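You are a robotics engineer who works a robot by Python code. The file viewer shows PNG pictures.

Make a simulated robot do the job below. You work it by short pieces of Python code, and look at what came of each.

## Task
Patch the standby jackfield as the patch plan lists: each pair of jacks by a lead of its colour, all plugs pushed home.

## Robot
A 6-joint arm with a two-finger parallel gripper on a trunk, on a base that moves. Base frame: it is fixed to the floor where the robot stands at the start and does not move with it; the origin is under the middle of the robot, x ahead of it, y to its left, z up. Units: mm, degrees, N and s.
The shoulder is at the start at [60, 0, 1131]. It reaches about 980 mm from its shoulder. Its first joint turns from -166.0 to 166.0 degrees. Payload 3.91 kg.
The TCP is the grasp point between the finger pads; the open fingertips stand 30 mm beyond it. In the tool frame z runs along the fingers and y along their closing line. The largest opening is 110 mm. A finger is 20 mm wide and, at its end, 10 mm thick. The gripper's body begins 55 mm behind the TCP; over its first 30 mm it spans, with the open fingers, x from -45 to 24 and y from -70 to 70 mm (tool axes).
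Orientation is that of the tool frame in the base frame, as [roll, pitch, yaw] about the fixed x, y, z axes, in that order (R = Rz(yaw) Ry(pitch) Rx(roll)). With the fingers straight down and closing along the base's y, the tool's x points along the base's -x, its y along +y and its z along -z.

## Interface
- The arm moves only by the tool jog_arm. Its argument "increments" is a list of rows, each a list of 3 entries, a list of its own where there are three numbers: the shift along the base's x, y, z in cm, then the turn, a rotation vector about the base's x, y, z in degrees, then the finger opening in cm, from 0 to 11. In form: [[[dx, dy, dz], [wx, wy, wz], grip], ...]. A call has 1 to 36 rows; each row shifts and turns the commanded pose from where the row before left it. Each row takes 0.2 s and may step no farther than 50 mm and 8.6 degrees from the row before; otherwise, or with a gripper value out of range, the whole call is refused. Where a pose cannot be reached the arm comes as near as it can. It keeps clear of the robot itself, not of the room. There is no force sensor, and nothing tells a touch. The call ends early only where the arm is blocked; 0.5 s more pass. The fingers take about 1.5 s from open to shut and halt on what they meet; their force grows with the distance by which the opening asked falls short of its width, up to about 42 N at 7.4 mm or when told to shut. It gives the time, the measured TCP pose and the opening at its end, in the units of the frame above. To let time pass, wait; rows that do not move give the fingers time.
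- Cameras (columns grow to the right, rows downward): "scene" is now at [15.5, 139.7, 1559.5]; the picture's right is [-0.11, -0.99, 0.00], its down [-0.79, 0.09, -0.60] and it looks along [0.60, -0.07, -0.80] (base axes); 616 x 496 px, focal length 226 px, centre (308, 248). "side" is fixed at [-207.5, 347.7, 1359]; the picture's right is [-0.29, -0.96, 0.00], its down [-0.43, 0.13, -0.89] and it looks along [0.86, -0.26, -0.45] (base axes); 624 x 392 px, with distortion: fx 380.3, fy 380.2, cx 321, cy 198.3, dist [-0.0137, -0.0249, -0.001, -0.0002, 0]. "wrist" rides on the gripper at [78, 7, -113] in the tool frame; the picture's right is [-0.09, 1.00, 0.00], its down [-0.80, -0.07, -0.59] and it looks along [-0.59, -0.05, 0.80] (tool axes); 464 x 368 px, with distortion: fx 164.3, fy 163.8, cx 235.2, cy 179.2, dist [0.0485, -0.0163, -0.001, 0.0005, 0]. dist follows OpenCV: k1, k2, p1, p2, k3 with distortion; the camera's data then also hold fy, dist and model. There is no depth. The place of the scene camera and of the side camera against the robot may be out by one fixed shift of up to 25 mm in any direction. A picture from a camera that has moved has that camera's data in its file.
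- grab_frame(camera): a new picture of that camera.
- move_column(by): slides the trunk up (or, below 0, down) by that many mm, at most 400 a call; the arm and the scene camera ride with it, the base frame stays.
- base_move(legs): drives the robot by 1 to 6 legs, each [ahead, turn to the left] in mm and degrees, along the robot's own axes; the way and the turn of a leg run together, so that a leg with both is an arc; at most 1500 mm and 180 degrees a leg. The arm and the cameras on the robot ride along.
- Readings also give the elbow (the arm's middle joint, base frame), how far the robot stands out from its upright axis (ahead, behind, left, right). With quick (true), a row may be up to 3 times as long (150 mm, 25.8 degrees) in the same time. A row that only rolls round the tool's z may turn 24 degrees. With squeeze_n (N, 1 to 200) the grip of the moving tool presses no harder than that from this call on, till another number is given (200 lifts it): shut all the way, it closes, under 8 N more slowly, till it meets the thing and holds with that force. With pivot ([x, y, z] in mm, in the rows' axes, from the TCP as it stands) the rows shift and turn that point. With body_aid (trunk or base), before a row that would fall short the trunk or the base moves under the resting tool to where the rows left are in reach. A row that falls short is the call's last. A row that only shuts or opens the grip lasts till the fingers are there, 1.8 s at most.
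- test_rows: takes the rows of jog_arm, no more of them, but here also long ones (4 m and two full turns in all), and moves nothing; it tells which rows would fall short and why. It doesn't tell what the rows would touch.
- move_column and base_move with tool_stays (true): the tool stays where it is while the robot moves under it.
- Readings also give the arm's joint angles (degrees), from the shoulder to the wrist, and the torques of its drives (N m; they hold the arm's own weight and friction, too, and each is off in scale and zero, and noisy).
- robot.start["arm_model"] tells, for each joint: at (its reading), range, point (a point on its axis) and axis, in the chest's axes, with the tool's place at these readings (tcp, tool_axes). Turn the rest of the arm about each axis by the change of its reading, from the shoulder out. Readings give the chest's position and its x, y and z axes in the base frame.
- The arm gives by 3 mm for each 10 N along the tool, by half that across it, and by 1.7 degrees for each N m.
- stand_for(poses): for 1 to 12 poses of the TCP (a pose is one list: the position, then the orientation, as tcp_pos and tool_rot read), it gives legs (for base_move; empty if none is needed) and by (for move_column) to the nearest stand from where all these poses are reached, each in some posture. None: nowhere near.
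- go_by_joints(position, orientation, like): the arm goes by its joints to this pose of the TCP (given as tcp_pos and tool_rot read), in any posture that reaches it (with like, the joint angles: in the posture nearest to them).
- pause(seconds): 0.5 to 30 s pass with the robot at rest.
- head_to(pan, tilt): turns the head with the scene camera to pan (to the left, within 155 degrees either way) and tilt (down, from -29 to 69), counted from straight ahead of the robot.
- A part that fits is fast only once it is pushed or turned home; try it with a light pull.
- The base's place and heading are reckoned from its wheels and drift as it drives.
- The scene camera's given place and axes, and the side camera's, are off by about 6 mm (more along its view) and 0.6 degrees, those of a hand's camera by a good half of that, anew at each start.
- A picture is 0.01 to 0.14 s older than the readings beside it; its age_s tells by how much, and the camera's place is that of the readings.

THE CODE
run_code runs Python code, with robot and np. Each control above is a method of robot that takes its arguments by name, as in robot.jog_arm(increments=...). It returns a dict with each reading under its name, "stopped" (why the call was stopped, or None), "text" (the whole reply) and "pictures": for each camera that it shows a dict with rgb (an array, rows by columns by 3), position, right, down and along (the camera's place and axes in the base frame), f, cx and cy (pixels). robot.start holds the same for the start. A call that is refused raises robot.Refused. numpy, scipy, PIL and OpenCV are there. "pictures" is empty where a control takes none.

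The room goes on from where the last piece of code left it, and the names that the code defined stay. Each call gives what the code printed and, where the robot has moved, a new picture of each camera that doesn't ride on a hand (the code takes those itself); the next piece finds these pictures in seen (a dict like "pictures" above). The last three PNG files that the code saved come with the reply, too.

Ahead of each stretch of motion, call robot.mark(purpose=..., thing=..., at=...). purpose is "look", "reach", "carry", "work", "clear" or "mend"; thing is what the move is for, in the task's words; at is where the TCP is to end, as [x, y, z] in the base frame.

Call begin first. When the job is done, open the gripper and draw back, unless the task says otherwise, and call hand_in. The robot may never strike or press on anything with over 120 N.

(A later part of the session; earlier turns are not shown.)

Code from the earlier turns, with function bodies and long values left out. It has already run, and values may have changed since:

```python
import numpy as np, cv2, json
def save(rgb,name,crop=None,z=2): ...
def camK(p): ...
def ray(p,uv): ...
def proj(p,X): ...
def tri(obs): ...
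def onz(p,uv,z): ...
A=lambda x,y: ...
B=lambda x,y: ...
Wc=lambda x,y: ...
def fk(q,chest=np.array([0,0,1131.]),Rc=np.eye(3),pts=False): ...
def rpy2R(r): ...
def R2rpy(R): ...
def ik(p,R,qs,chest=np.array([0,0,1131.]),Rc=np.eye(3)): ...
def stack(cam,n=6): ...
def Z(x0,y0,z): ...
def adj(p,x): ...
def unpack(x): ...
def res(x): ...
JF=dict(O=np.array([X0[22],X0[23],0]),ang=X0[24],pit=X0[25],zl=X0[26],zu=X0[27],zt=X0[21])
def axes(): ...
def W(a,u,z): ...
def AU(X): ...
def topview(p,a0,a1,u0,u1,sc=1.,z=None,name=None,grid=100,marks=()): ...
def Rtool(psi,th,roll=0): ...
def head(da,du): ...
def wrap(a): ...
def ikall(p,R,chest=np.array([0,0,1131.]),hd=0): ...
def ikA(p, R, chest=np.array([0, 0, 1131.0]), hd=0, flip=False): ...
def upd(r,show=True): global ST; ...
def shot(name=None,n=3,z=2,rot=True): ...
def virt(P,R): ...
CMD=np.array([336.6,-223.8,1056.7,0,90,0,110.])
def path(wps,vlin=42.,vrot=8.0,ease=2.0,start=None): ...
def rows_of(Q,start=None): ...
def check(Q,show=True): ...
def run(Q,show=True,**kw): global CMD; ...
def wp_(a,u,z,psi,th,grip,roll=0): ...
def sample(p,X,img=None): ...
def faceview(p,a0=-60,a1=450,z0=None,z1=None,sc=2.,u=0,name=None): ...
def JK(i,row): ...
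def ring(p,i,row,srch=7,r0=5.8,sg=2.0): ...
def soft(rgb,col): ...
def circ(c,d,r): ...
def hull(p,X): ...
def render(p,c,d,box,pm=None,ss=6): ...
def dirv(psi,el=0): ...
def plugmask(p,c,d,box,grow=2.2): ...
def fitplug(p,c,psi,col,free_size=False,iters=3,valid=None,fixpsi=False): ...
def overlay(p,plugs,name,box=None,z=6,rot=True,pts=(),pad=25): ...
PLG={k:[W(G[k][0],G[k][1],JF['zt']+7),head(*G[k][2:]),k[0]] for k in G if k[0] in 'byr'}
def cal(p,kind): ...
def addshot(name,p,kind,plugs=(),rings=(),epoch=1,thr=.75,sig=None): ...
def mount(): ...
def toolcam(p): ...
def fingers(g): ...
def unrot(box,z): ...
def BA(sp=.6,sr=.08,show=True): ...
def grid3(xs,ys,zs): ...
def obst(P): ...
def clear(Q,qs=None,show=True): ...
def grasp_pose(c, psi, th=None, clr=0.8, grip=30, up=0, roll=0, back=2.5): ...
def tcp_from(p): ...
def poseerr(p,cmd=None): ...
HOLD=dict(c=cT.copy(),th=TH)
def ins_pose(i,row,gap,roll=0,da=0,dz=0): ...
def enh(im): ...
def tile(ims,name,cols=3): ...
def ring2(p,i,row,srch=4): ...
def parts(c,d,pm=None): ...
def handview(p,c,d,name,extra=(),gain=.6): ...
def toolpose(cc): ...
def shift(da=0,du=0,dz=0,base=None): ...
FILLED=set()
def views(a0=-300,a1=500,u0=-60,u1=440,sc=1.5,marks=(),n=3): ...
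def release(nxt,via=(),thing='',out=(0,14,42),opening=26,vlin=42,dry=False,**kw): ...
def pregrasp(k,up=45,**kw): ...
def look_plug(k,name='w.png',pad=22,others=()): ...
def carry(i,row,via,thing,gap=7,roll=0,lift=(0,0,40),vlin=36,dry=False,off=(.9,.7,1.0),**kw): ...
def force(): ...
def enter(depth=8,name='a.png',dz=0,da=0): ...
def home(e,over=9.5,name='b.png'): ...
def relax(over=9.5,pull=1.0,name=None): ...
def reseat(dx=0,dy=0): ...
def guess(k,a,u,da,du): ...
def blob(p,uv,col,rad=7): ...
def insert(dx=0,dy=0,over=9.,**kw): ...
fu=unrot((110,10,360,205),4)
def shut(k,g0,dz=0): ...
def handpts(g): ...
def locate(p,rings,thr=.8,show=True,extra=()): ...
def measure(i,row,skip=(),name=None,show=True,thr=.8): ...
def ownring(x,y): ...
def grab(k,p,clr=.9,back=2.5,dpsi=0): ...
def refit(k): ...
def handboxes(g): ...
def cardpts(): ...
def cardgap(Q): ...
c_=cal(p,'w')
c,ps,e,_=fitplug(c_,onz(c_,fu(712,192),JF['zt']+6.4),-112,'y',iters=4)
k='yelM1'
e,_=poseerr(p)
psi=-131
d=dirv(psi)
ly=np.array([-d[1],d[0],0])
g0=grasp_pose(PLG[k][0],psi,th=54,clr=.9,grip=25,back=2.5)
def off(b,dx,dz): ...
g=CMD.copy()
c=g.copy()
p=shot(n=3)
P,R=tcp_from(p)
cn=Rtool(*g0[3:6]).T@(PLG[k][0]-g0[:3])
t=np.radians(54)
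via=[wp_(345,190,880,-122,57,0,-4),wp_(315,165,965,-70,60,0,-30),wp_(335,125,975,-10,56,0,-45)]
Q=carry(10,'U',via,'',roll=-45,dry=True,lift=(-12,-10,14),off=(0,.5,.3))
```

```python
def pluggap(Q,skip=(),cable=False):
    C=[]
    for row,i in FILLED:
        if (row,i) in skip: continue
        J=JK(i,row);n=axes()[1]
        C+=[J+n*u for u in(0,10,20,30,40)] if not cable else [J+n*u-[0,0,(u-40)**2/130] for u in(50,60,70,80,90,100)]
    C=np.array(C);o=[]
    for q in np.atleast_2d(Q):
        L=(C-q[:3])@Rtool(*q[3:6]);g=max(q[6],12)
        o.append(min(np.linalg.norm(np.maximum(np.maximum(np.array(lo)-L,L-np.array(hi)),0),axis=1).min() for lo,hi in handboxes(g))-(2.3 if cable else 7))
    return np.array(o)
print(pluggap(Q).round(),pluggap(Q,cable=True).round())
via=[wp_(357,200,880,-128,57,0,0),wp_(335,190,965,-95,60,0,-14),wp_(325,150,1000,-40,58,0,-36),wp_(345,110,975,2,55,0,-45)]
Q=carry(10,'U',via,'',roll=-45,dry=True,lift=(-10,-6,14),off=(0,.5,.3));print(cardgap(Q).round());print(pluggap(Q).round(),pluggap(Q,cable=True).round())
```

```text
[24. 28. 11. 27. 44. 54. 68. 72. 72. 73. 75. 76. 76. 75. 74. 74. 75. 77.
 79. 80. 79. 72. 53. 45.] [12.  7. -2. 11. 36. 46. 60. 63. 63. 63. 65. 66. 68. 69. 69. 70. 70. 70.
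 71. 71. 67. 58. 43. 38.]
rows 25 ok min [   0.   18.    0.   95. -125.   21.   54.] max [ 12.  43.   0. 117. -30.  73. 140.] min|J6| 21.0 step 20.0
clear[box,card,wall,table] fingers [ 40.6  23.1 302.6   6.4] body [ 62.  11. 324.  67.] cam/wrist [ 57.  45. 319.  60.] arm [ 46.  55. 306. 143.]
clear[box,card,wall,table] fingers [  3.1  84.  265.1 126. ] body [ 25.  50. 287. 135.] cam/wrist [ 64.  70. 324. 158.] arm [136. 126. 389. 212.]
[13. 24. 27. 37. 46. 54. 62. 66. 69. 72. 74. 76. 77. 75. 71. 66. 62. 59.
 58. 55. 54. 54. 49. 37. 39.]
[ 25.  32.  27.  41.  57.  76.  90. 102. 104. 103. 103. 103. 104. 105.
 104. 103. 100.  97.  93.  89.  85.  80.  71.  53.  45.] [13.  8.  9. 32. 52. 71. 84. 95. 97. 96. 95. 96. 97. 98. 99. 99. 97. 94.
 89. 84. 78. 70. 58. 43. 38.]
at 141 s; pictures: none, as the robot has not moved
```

```python
via=[wp_(357,200,880,-128,57,0,0),wp_(335,190,955,-95,60,0,-14),wp_(325,150,975,-40,58,0,-36),wp_(345,110,962,2,55,0,-45)]
Q=carry(10,'U',via,'',roll=-45,dry=True,lift=(-10,-6,14),off=(0,.5,.3));print(cardgap(Q).min(),pluggap(Q).min(),pluggap(Q,cable=True)[3:].min())
e,ax,p=carry(10,'U',via,'yellow lead to ALARM 3',roll=-45,lift=(-10,-6,14),off=(0,.5,.3),gap=9)
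```

```text
rows 25 ok min [   0.   19.    0.   95. -125.   20.   58.] max [ 12.  43.   0. 118. -30.  72. 140.] min|J6| 20.0 step 17.0
clear[box,card,wall,table] fingers [ 40.6  23.1 302.6   6.4] body [ 62.  11. 324.  67.] cam/wrist [ 57.  45. 319.  60.] arm [ 46.  55. 306. 143.]
clear[box,card,wall,table] fingers [  3.1  84.  265.1 126. ] body [ 25.  50. 287. 135.] cam/wrist [ 64.  70. 324. 158.] arm [136. 126. 389. 212.]
13.32027696560768 25.393339773023158 30.88376029258289
rows 25 ok min [   0.   20.    0.   95. -125.   21.   58.] max [ 12.  43.   0. 118. -30.  72. 140.] min|J6| 21.0 step 17.0
clear[box,card,wall,table] fingers [ 42.6  23.1 304.6   6.3] body [ 64.  11. 326.  67.] cam/wrist [ 57.  45. 319.  60.] arm [ 46.  55. 306. 143.]
clear[box,card,wall,table] fingers [  3.1  84.  265.1 126. ] body [ 25.  50. 287. 135.] cam/wrist [ 64.  70. 324. 158.] arm [138. 126. 391. 212.]
t 146.0 tcp(a,u,z) [368.32  67.14 933.8 ] err [ 1.3  -0.36 -0.8 ] [-0.02  0.06 -0.06] grip 12.1 q [10.2, 26.0, 0.0, 113.1, -124.6, 20.9, 79.2]
tip-jack [0.91 6.47 0.09] axis [0.22 0.02] rings [] hand-cmd(a,u,z) [ 0.7  -2.09  0.09] tq [-0.77, -14.37, -0.29, -4.44, -0.34, 0.49, -0.03]
at 146 s; pictures: scene, side, a.png, w.png
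```

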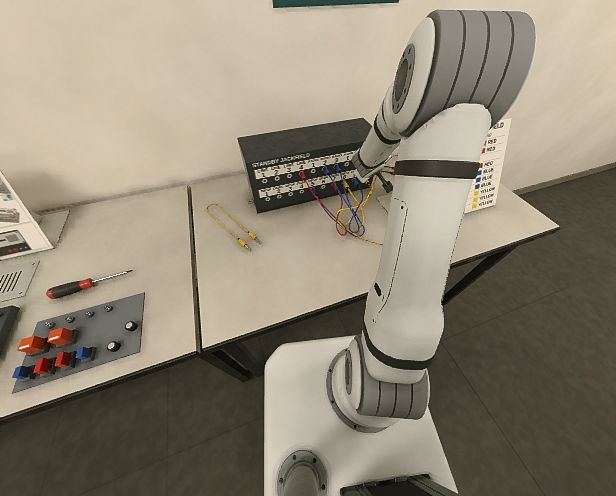

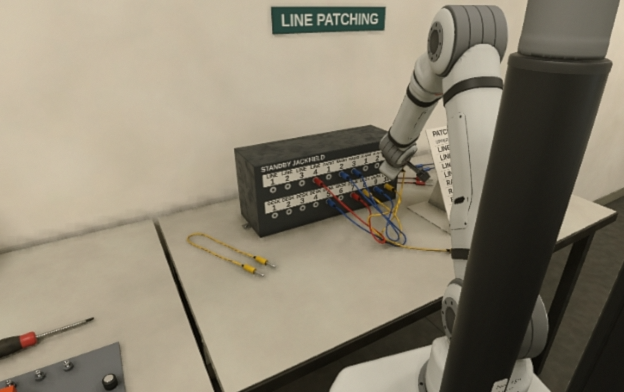

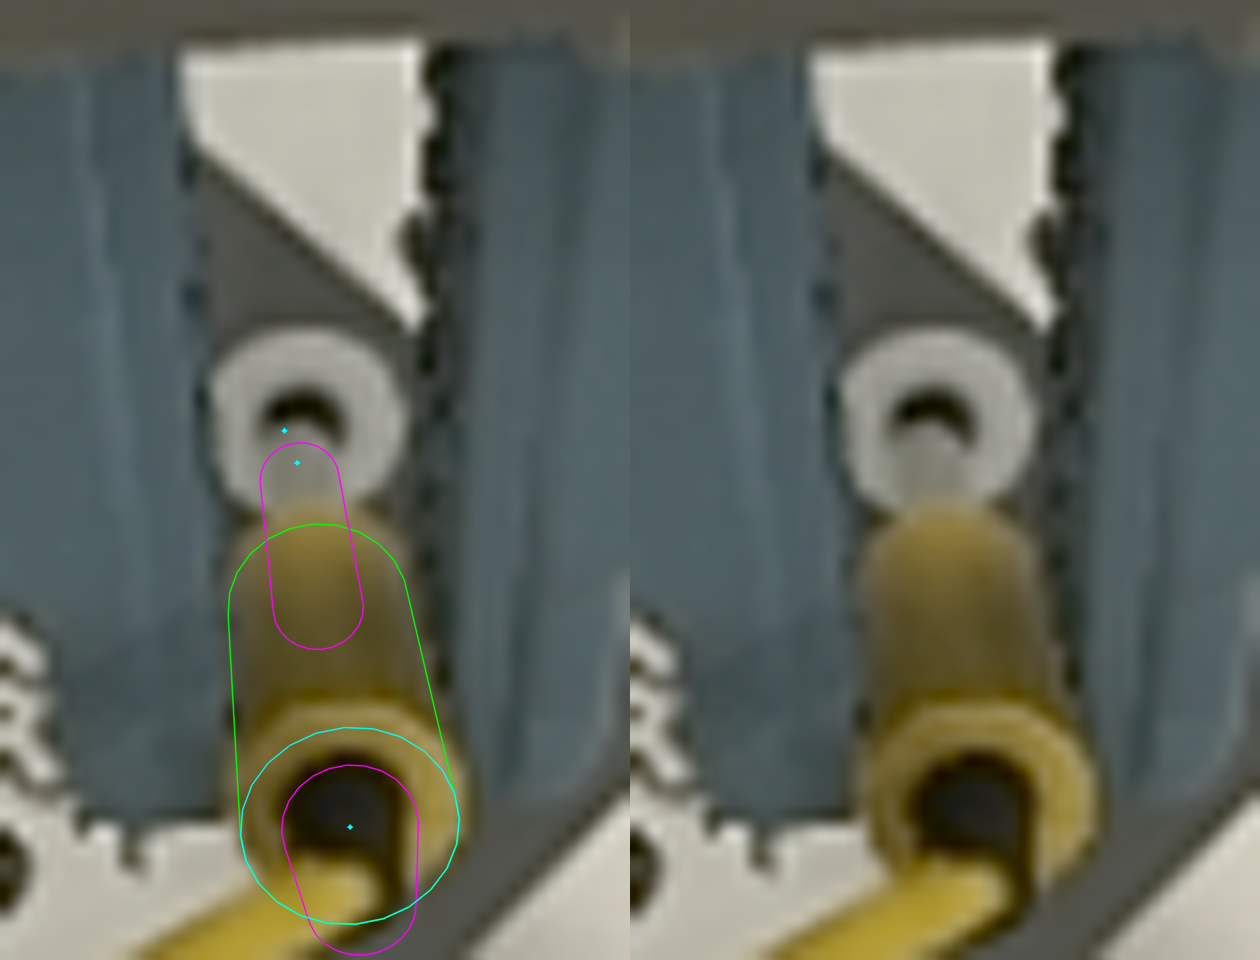

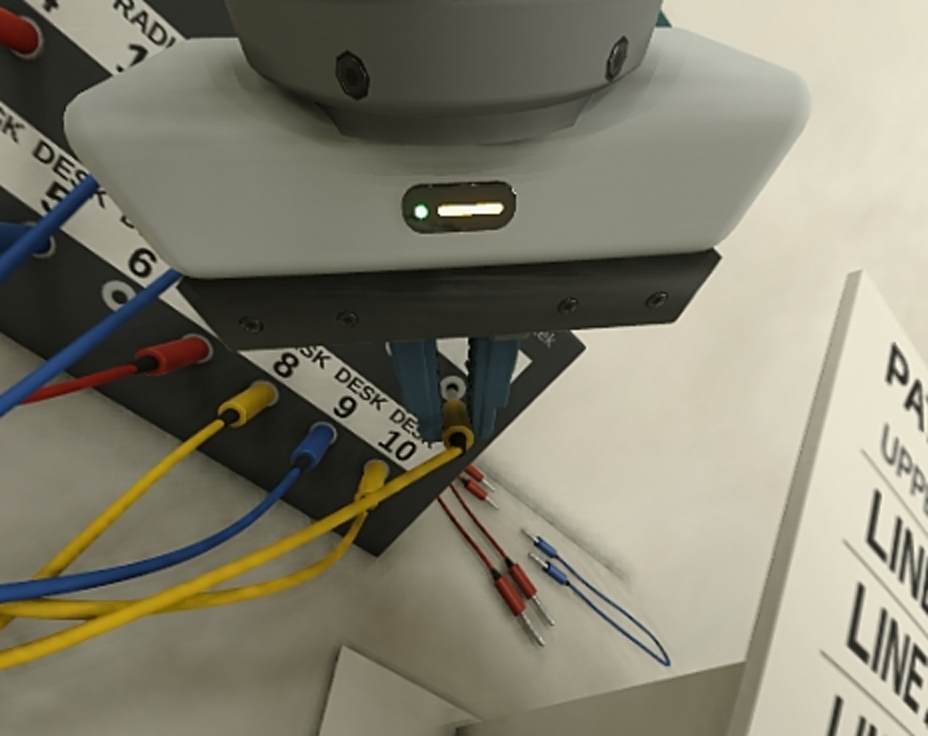

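```python
ownring(304,424);PBACK2=p
t=np.radians(54);dT_=np.array([-np.sin(t),0,np.cos(t)]);uT_=np.array([-np.cos(t),0,-np.sin(t)])
HOLD['c']=HOLD['c']+dT_*1.5+uT_*1.15+[0,-.1,0]
e,ax,p=measure(10,'U',name='w.png',thr=.6)
save(stack('scene',3)[0]['rgb'],'a.png',(290,150,400,260),9);save(stack('side',3)[0]['rgb'],'b.png',(320,160,450,270),8)
```

```text
tip-jack [-1.06  6.29 -0.27] axis [ 0.06 -0.17] rings ['U10', 'L6'] hand-cmd(a,u,z) [-0.4  -0.77 -0.99] tq [-0.77, -14.37, -0.29, -4.44, -0.34, 0.49, -0.03]
at 146 s; pictures: w.png, a.png, b.png
```

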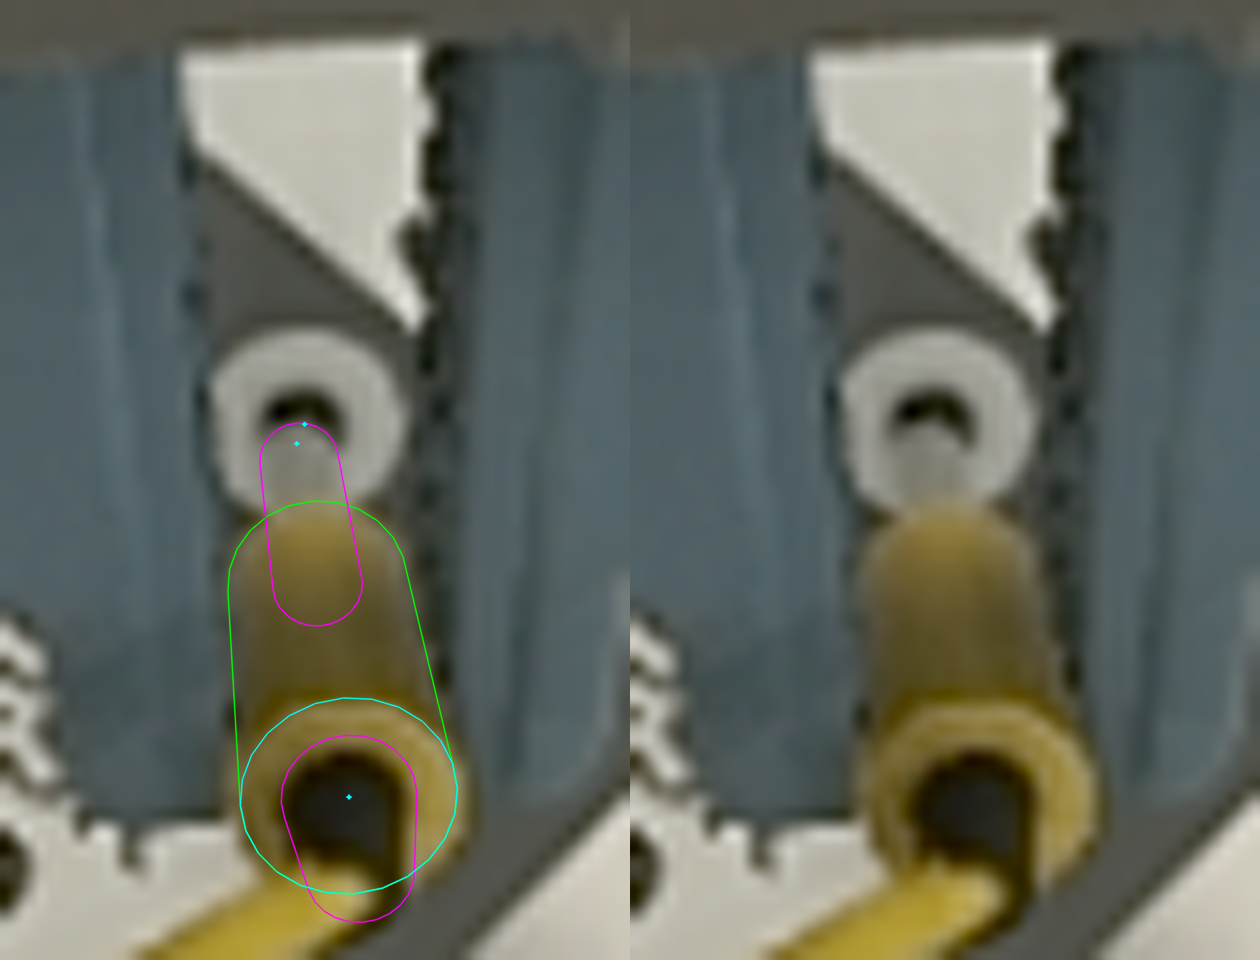

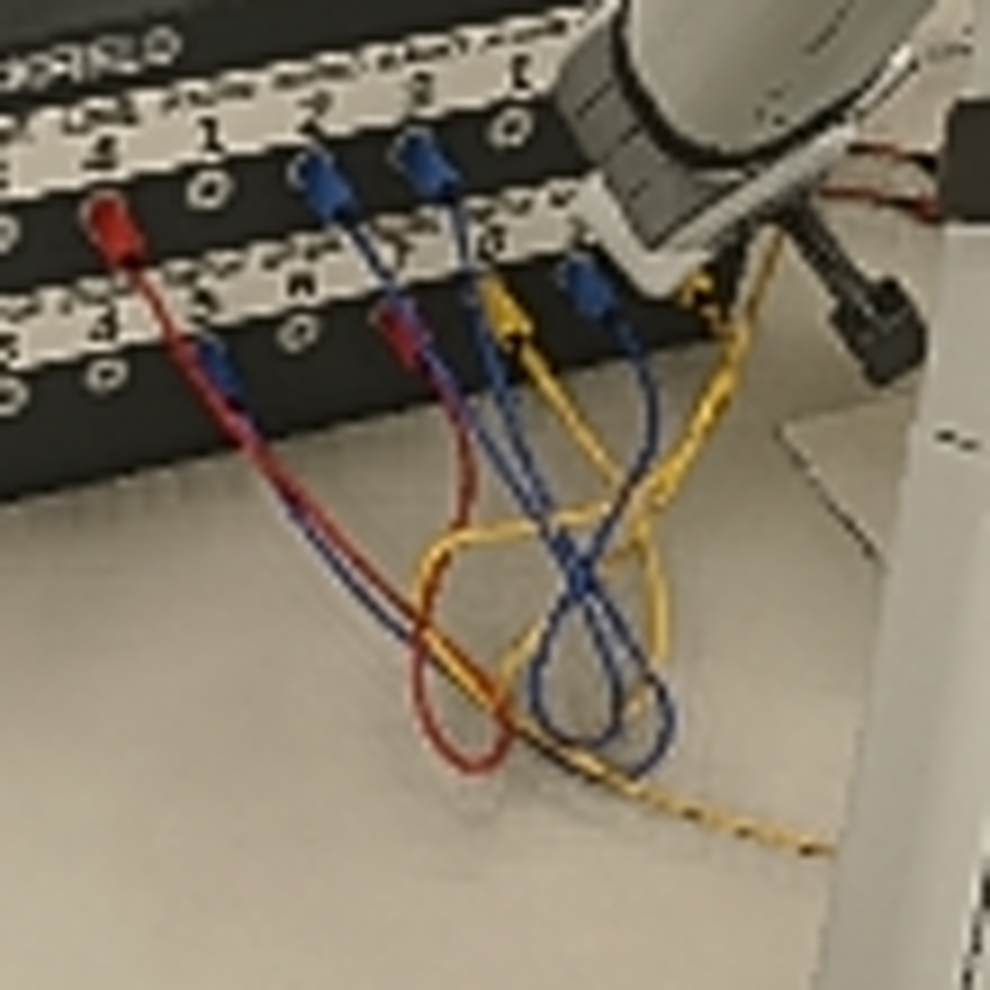

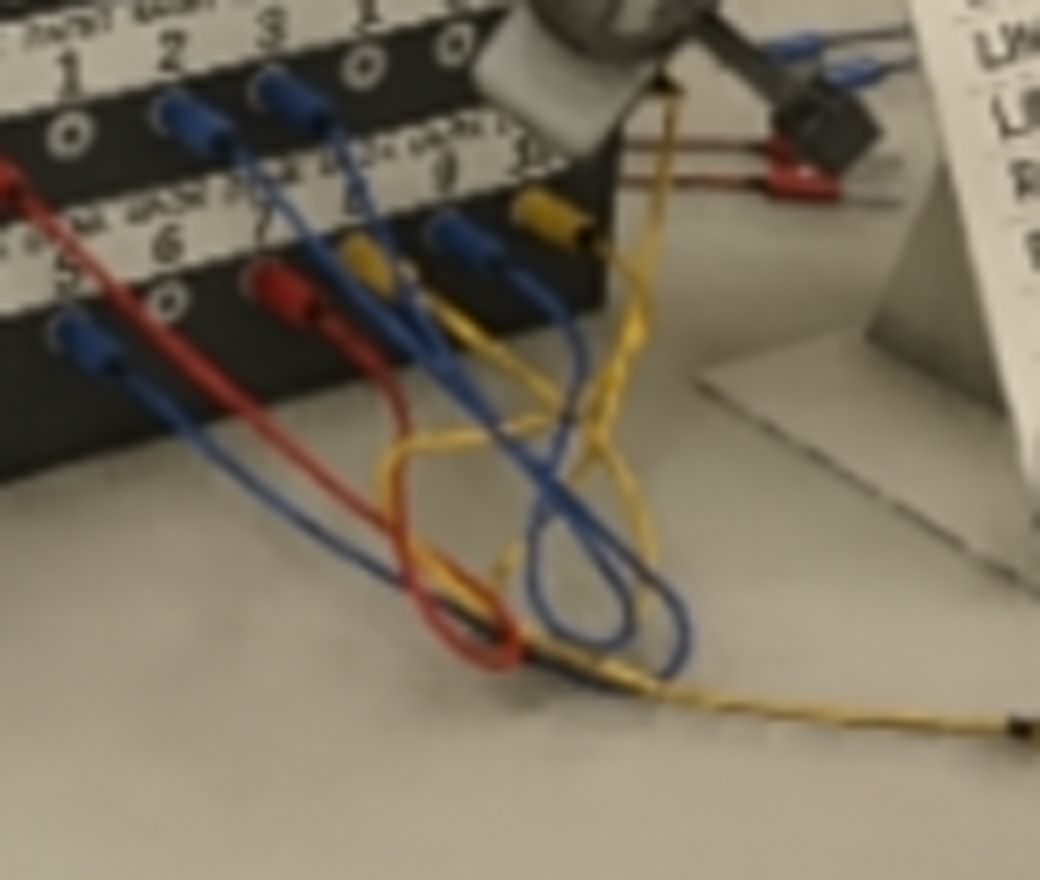

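```python
_measure=measure
def measure(i,row,**kw):
    kw.setdefault('thr',THR);return _measure(i,row,**kw)
THR=.6
def insert(dx=None,dy=0,over=9.,**kw):
    if dx is not None: reseat(dx,dy)
    e=enter(name=None,**kw)
    if e[1]>-5.5: measure(HOLD['i'],HOLD['row'],name='w.png');print('NOT IN');return False
    e1=home(e,over=over,name='w.png');lag=e1[1]+30.5+over
    print('lag',round(lag,1));e2=relax(lag,2.);print('moved on pull',(e2-e1).round(2));return True
ok=insert(over=10);THR=.8
Sx,Dx=views()
```

```text
correct 1.0633103521535645 0.268381147615969 gap 6.29103817910344
tip-jack [-0.13 -8.82  0.07] axis [ 0.04 -0.15] rings ['U5'] hand-cmd(a,u,z) [-0.51 -1.58 -0.94] tq [-0.55, -14.15, -0.53, -4.93, -0.19, 0.45, -0.08]
tip-jack [  0.7  -30.83   0.18] axis [ 0.73 -0.62] rings [] hand-cmd(a,u,z) [-0.32  7.75 -0.24] tq [-7.66, -15.31, -0.43, -10.71, -1.6, -0.41, 0.05]
lag 9.7
tip-jack [  1.3  -31.88   1.16] axis [-0.15 -0.08] rings [] hand-cmd(a,u,z) [ 1.22 -4.56  0.17] tq [3.89, -15.75, -0.28, -4.13, 0.07, 0.9, 0.0]
moved on pull [ 0.6  -1.05  0.98]
at 150 s; pictures: scene, side, w.png, a.png, b.png
```

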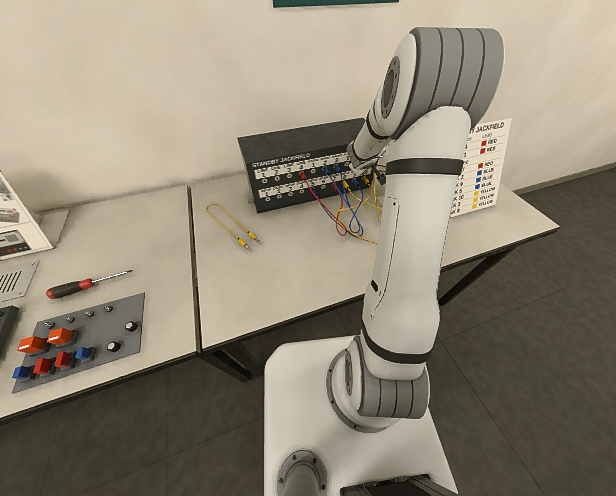

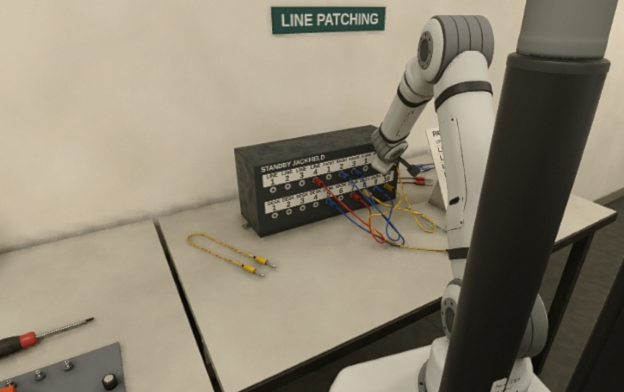

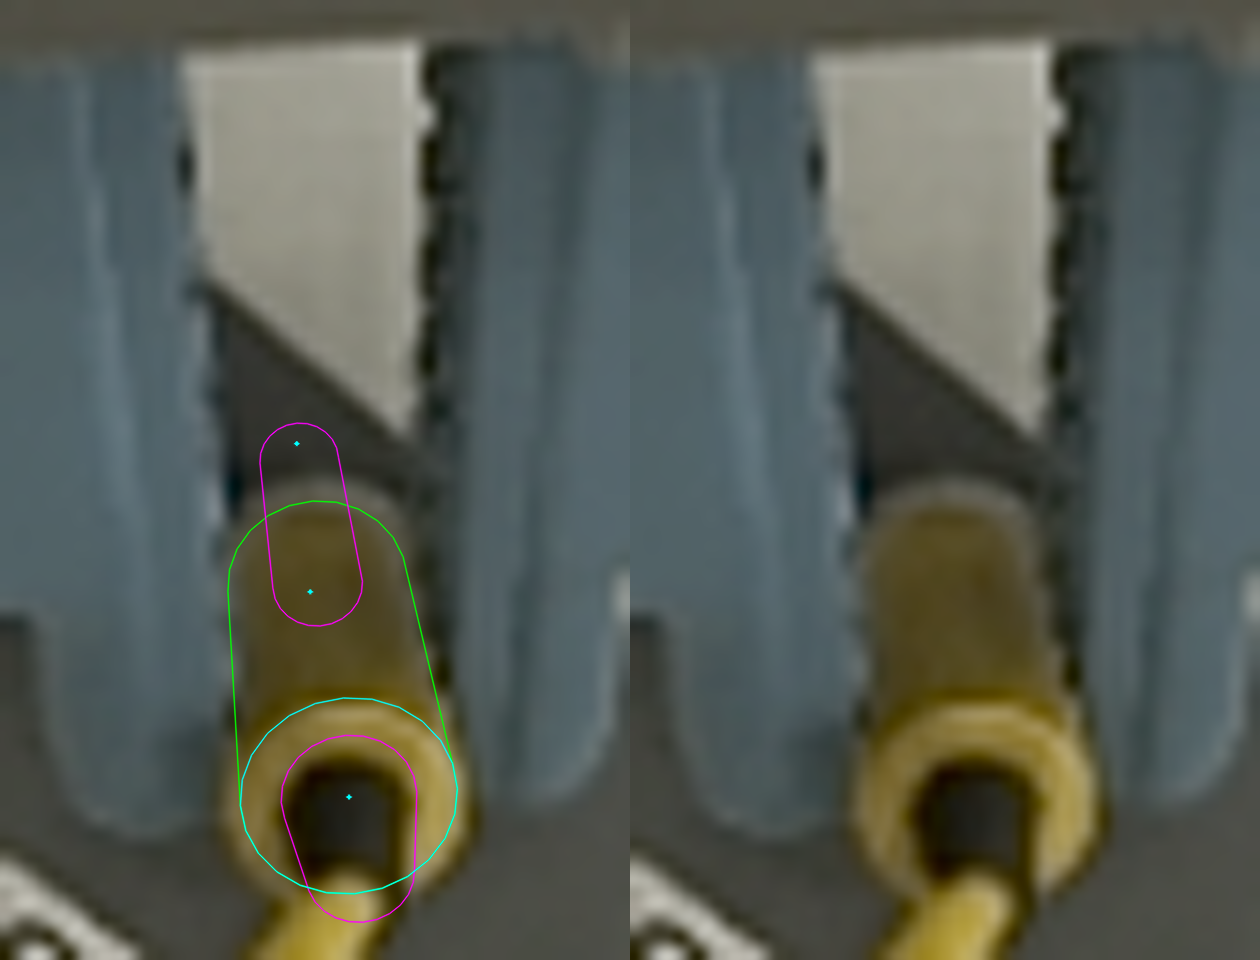

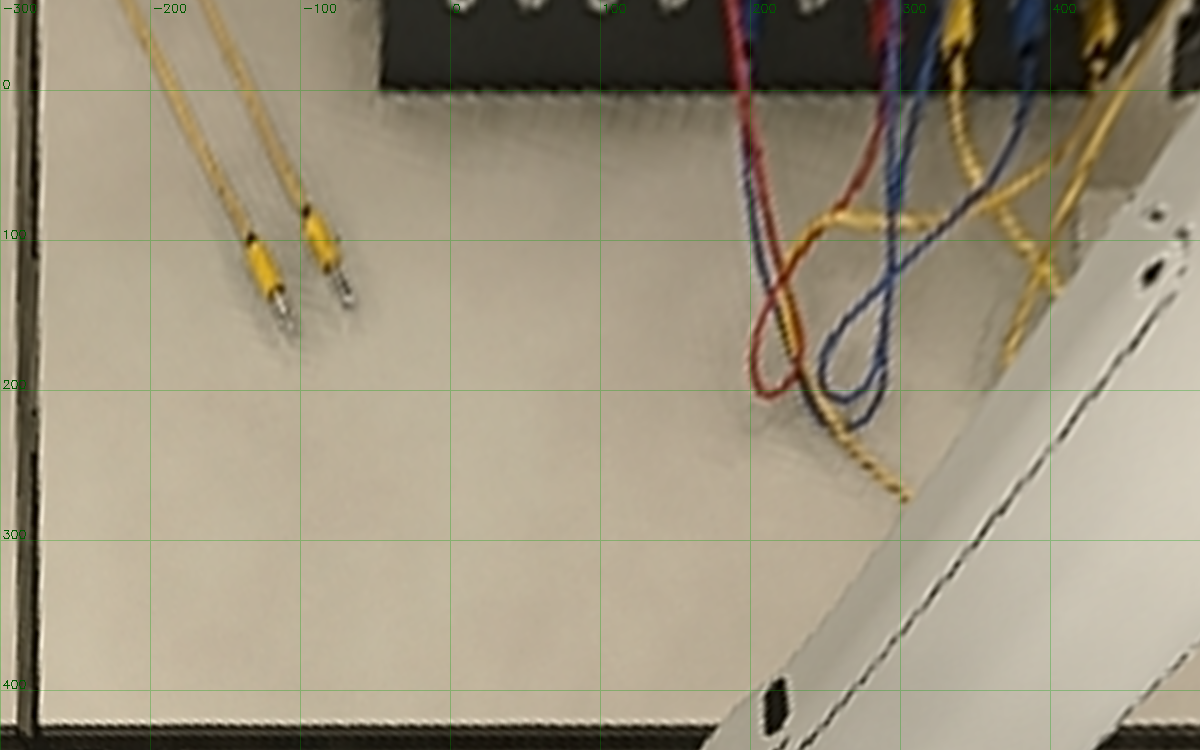

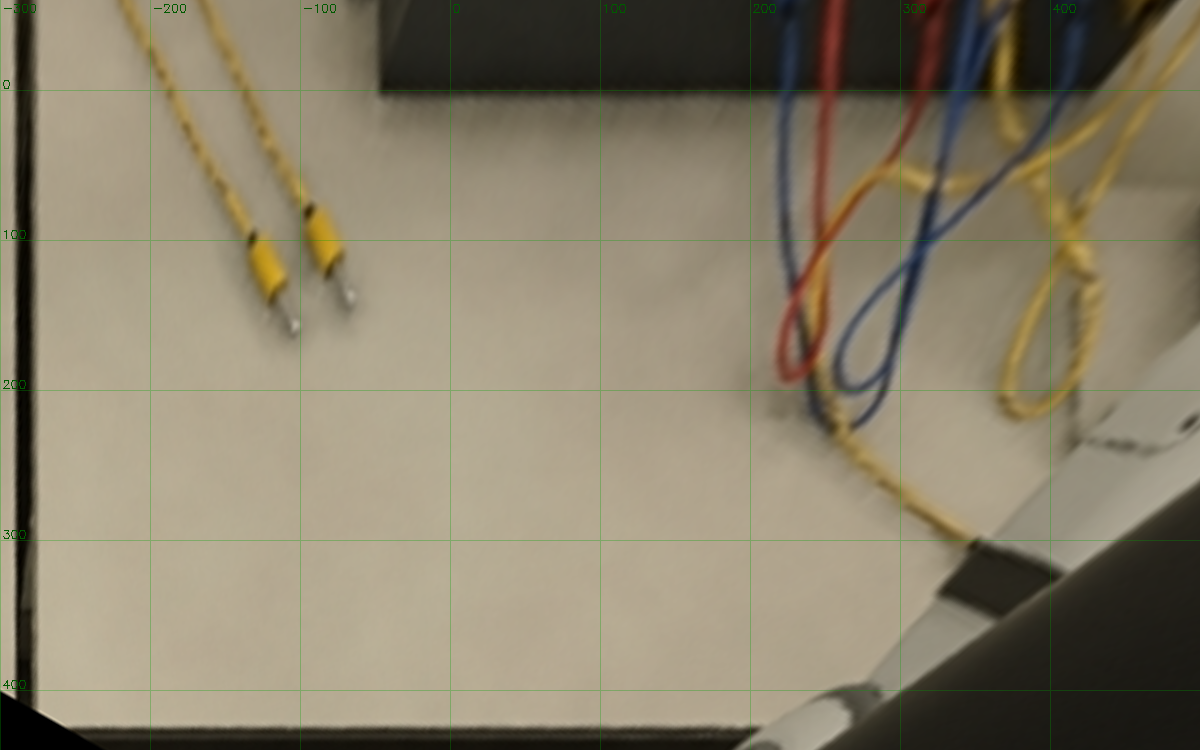

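```python
nx=pregrasp('yelF1');via=[wp_(325,110,990,0,57,28,-38),wp_(315,215,975,-65,64,30,-16),wp_(335,295,905,-122,68,30,-2)]
Q=release(nx,via,out=(-28,14,30),dry=True);print(cardgap(Q).round(),pluggap(Q,skip=[('U',10)]).round(),check(Q,False)[:,4:].round().T)
if cardgap(Q).min()>15:
    r=release(nx,via,'yellow lead of DESK 10, second plug',out=(-28,14,30));p=look_plug('yelF1')
```

```text
rows 24 ok min [   3.   15.    0.  108. -113.   20.   45.] max [ 20.  28.   0. 119. -25.  61. 132.] min|J6| 20.0 step 14.0
clear[box,card,wall,table] fingers [  9.9  60.8 271.9  45.8] body [ 32.  50. 294. 119.] cam/wrist [ 72.  78. 331. 134.] arm [110. 114. 358. 208.]
[56. 65. 73. 66. 64. 66. 66. 70. 75. 81. 88. 94. 95. 95. 96. 96. 97. 97.
 98. 97. 97. 90. 80. 76.] [ 29.  43.  66.  75.  84.  92. 100. 108. 116. 122. 126. 130. 134. 138.
 141. 145. 149. 156. 152. 148. 143. 142. 142. 143.] [[-113. -108.  -93.  -79.  -70.  -64.  -58.  -54.  -50.  -47.  -43.  -41.
   -38.  -35.  -33.  -31.  -29.  -28.  -26.  -26.  -25.  -26.  -27.  -27.]
 [  20.   21.   23.   27.   32.   36.   41.   44.   48.   51.   54.   56.
    58.   59.   60.   61.   61.   61.   60.   59.   57.   55.   51.   50.]
 [  69.   64.   54.   47.   45.   46.   48.   50.   54.   57.   62.   66.
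    71.   76.   81.   87.   92.   98.  104.  110.  117.  124.  130.  132.]]
rows 24 ok min [   3.   15.    0.  108. -113.   20.   45.] max [ 20.  28.   0. 119. -25.  61. 132.] min|J6| 20.0 step 14.0
clear[box,card,wall,table] fingers [  9.9  60.8 271.9  45.8] body [ 32.  50. 294. 119.] cam/wrist [ 72.  78. 331. 134.] arm [110. 114. 358. 208.]
t 156.1 tcp(a,u,z) [348.38 315.06 857.9 ] err [1.44 0.73 0.3 ] [ 0.2   0.07 -0.09] grip 29.8 q [20.0, 23.1, 0.0, 118.9, -26.8, 49.9, 131.5]
yelF1 at [357.45 325.59 786.64] moved [2.79 0.55] psi -131.1 was -131.9 rms 0.16
pose err [1.7  0.92 0.12] [ 0.07  0.02 -0.13]
at 156 s; pictures: scene, side, w.png
```

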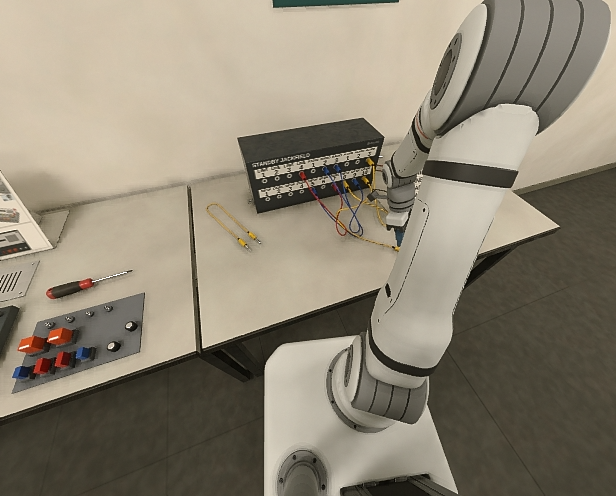

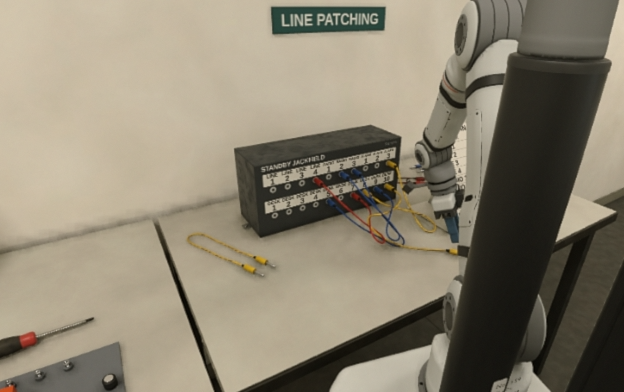

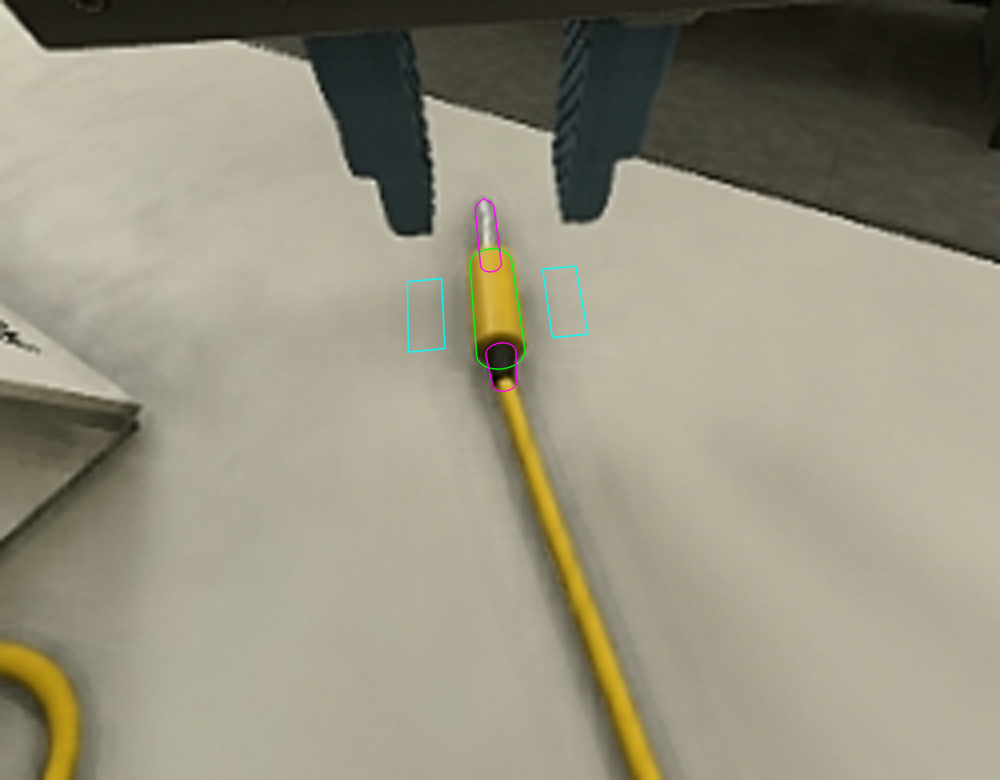

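```python
p=grab('yelF1',p)
via=[wp_(315,245,915,-80,68,0),wp_(300,150,958,-12,68,0,-3)]
Q=carry(8,'U',via,'',roll=-4,dry=True,lift=(-6,-6,42),off=(0,-.3,-.5),gap=9);print(cardgap(Q).min(),pluggap(Q).min(),pluggap(Q,cable=True).min())
e,ax,p=carry(8,'U',via,'yellow lead to ALARM 1',roll=-4,lift=(-6,-6,42),off=(0,-.3,-.5),gap=9)
```

```text
t 158.0 tcp(a,u,z) [352.46 319.6  811.5 ] err [-0.29 -0.51 -0.88] [ 0.06  0.07 -0.39] grip 12.1 q [20.6, 28.2, 0.0, 120.3, -30.2, 43.9, 135.1]
pose err [ 0.94  1.01 -0.29] [ 0.13 -0.01 -0.35] corner z 0.29
hold [ 0.47  0.   27.24] [ 0.34  0.   27.97]
rows 23 ok min [ 11.  12.   0.  98. -32.  31. -33.] max [ 20.  27.   0. 120.  10.  51. 134.] min|J6| 31.0 step 12.0
clear[box,card,wall,table] fingers [ 44.8  82.6 306.8   9.1] body [ 48.  61. 306.  83.] cam/wrist [ 93.  88. 332.  98.] arm [141. 102. 344. 171.]
clear[box,card,wall,table] fingers [  4.5 120.  266.5 130.4] body [ 17.  73. 266. 200.] cam/wrist [ 61.  90. 292. 219.] arm [141. 106. 344. 293.]
63.99458761079569 20.165825911978775 22.464463654018907
rows 23 ok min [ 11.  12.   0.  98. -32.  31. -33.] max [ 20.  27.   0. 120.  10.  51. 134.] min|J6| 31.0 step 12.0
clear[box,card,wall,table] fingers [ 44.8  82.6 306.8   9.1] body [ 48.  61. 306.  83.] cam/wrist [ 93.  88. 332.  98.] arm [141. 102. 344. 171.]
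clear[box,card,wall,table] fingers [  4.5 120.  266.5 130.4] body [ 17.  73. 266. 200.] cam/wrist [ 61.  90. 292. 219.] arm [141. 106. 344. 293.]
t 163.2 tcp(a,u,z) [296.91  62.97 942.5 ] err [ 2.05  1.32 -1.16] [ 0.05 -0.15  0.01] grip 12.1 q [11.6, 25.7, 0.0, 98.2, 9.9, 34.7, -32.5]
tip-jack [-0.09  8.4   0.96] axis [0.   0.13] rings ['U3', 'U5', 'L3', 'L4', 'L6'] hand-cmd(a,u,z) [-0.15 -0.84  0.03] tq [-0.77, -14.89, -0.48, -4.78, 0.12, -0.34, -0.11]
at 163 s; pictures: scene, side, a.png, w.png
```

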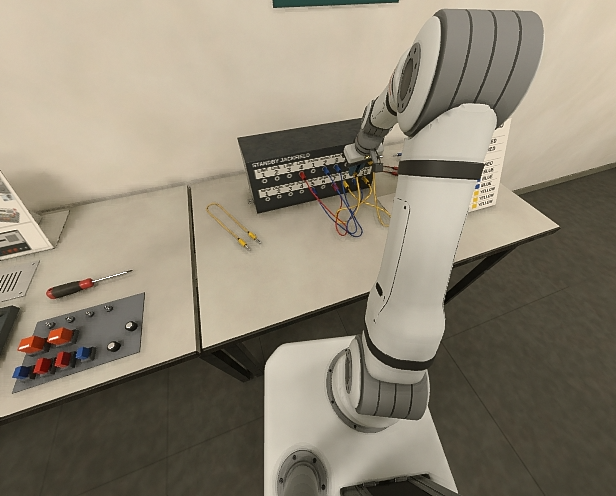

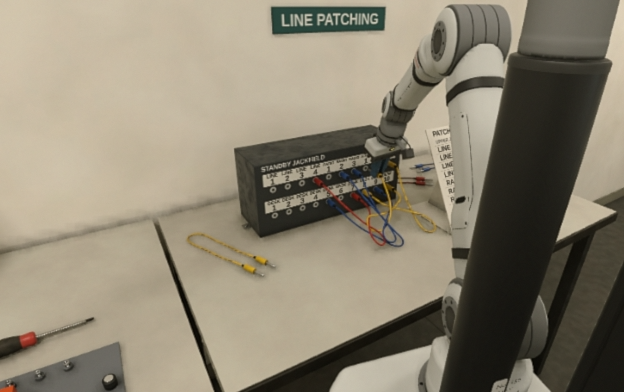

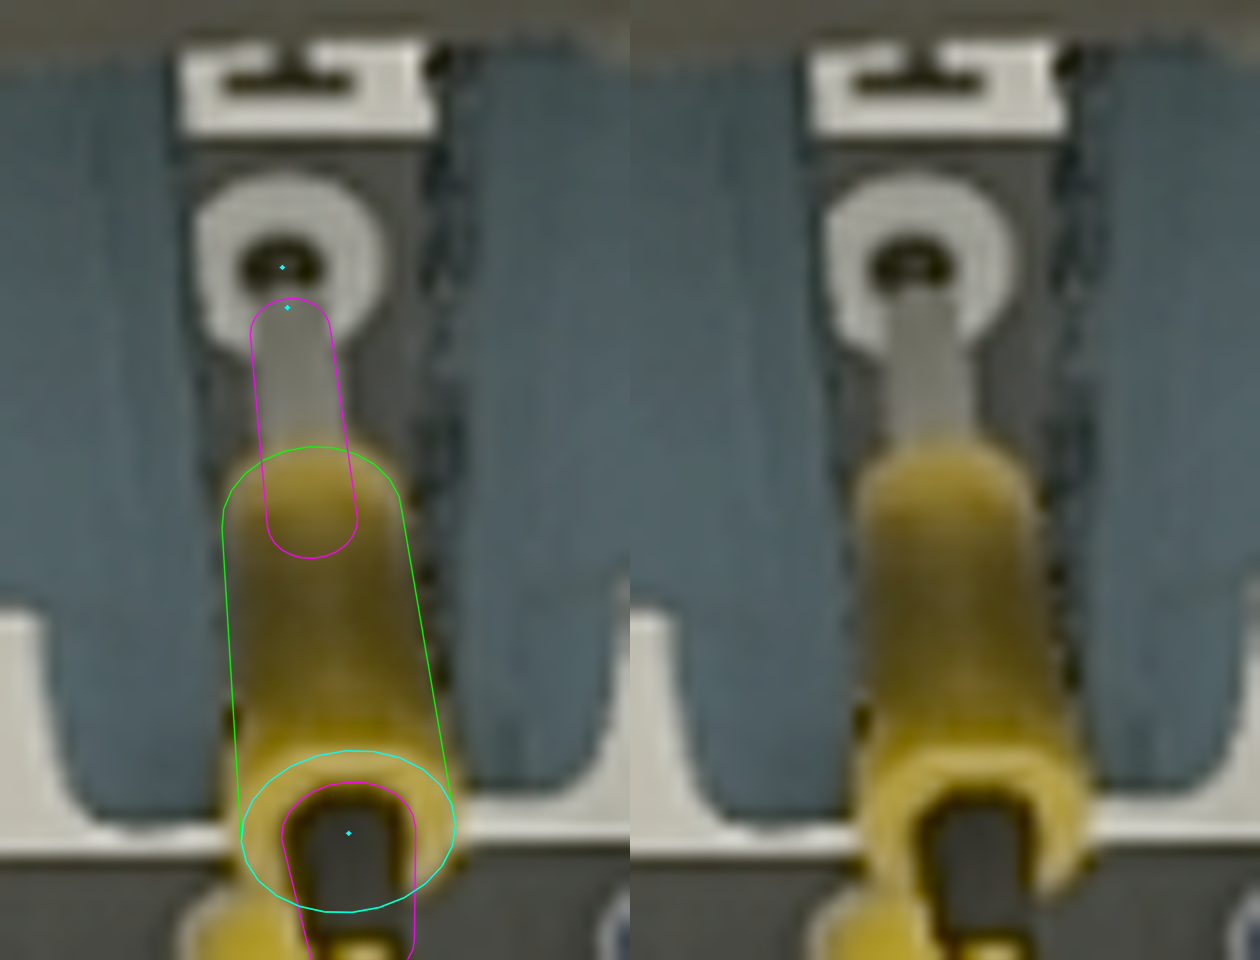

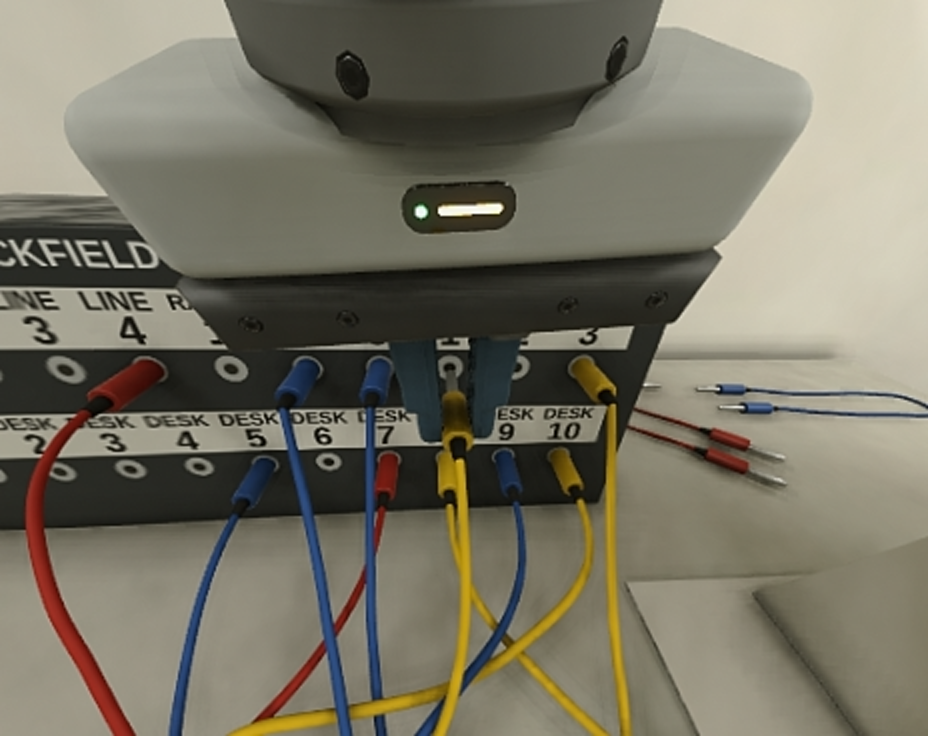

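```python
ownring(282,268);PBACK3=p
ok=insert(2,10,dz=-.5)
Sx,Dx=views()
```

```text
correct -0.0862935441015793 -1.2307647024281323 gap 6.739524477065363
tip-jack [ 0.19 -7.62 -0.4 ] axis [-0.06 -0.13] rings ['U3', 'U5', 'L2', 'L3', 'L4', 'L6'] hand-cmd(a,u,z) [ 0.17 -0.64  0.42] tq [1.34, -14.82, -0.38, -5.75, 0.04, -0.51, 0.02]
tip-jack [  0.07 -31.74  -0.86] axis [ 0.03 -0.95] rings ['U5', 'L3', 'L4', 'L6'] hand-cmd(a,u,z) [0.07 6.74 0.79] tq [-3.32, -15.55, -0.36, -11.28, 0.93, -3.17, 0.1]
lag 7.8
tip-jack [  0.13 -31.61  -0.14] axis [-0.02  0.04] rings ['U5', 'L3', 'L4', 'L6'] hand-cmd(a,u,z) [ 0.09 -2.43  0.51] tq [1.46, -15.56, -0.41, -4.1, -0.16, 0.12, -0.03]
moved on pull [0.06 0.13 0.72]
at 167 s; pictures: scene, side, w.png, a.png, b.png
```

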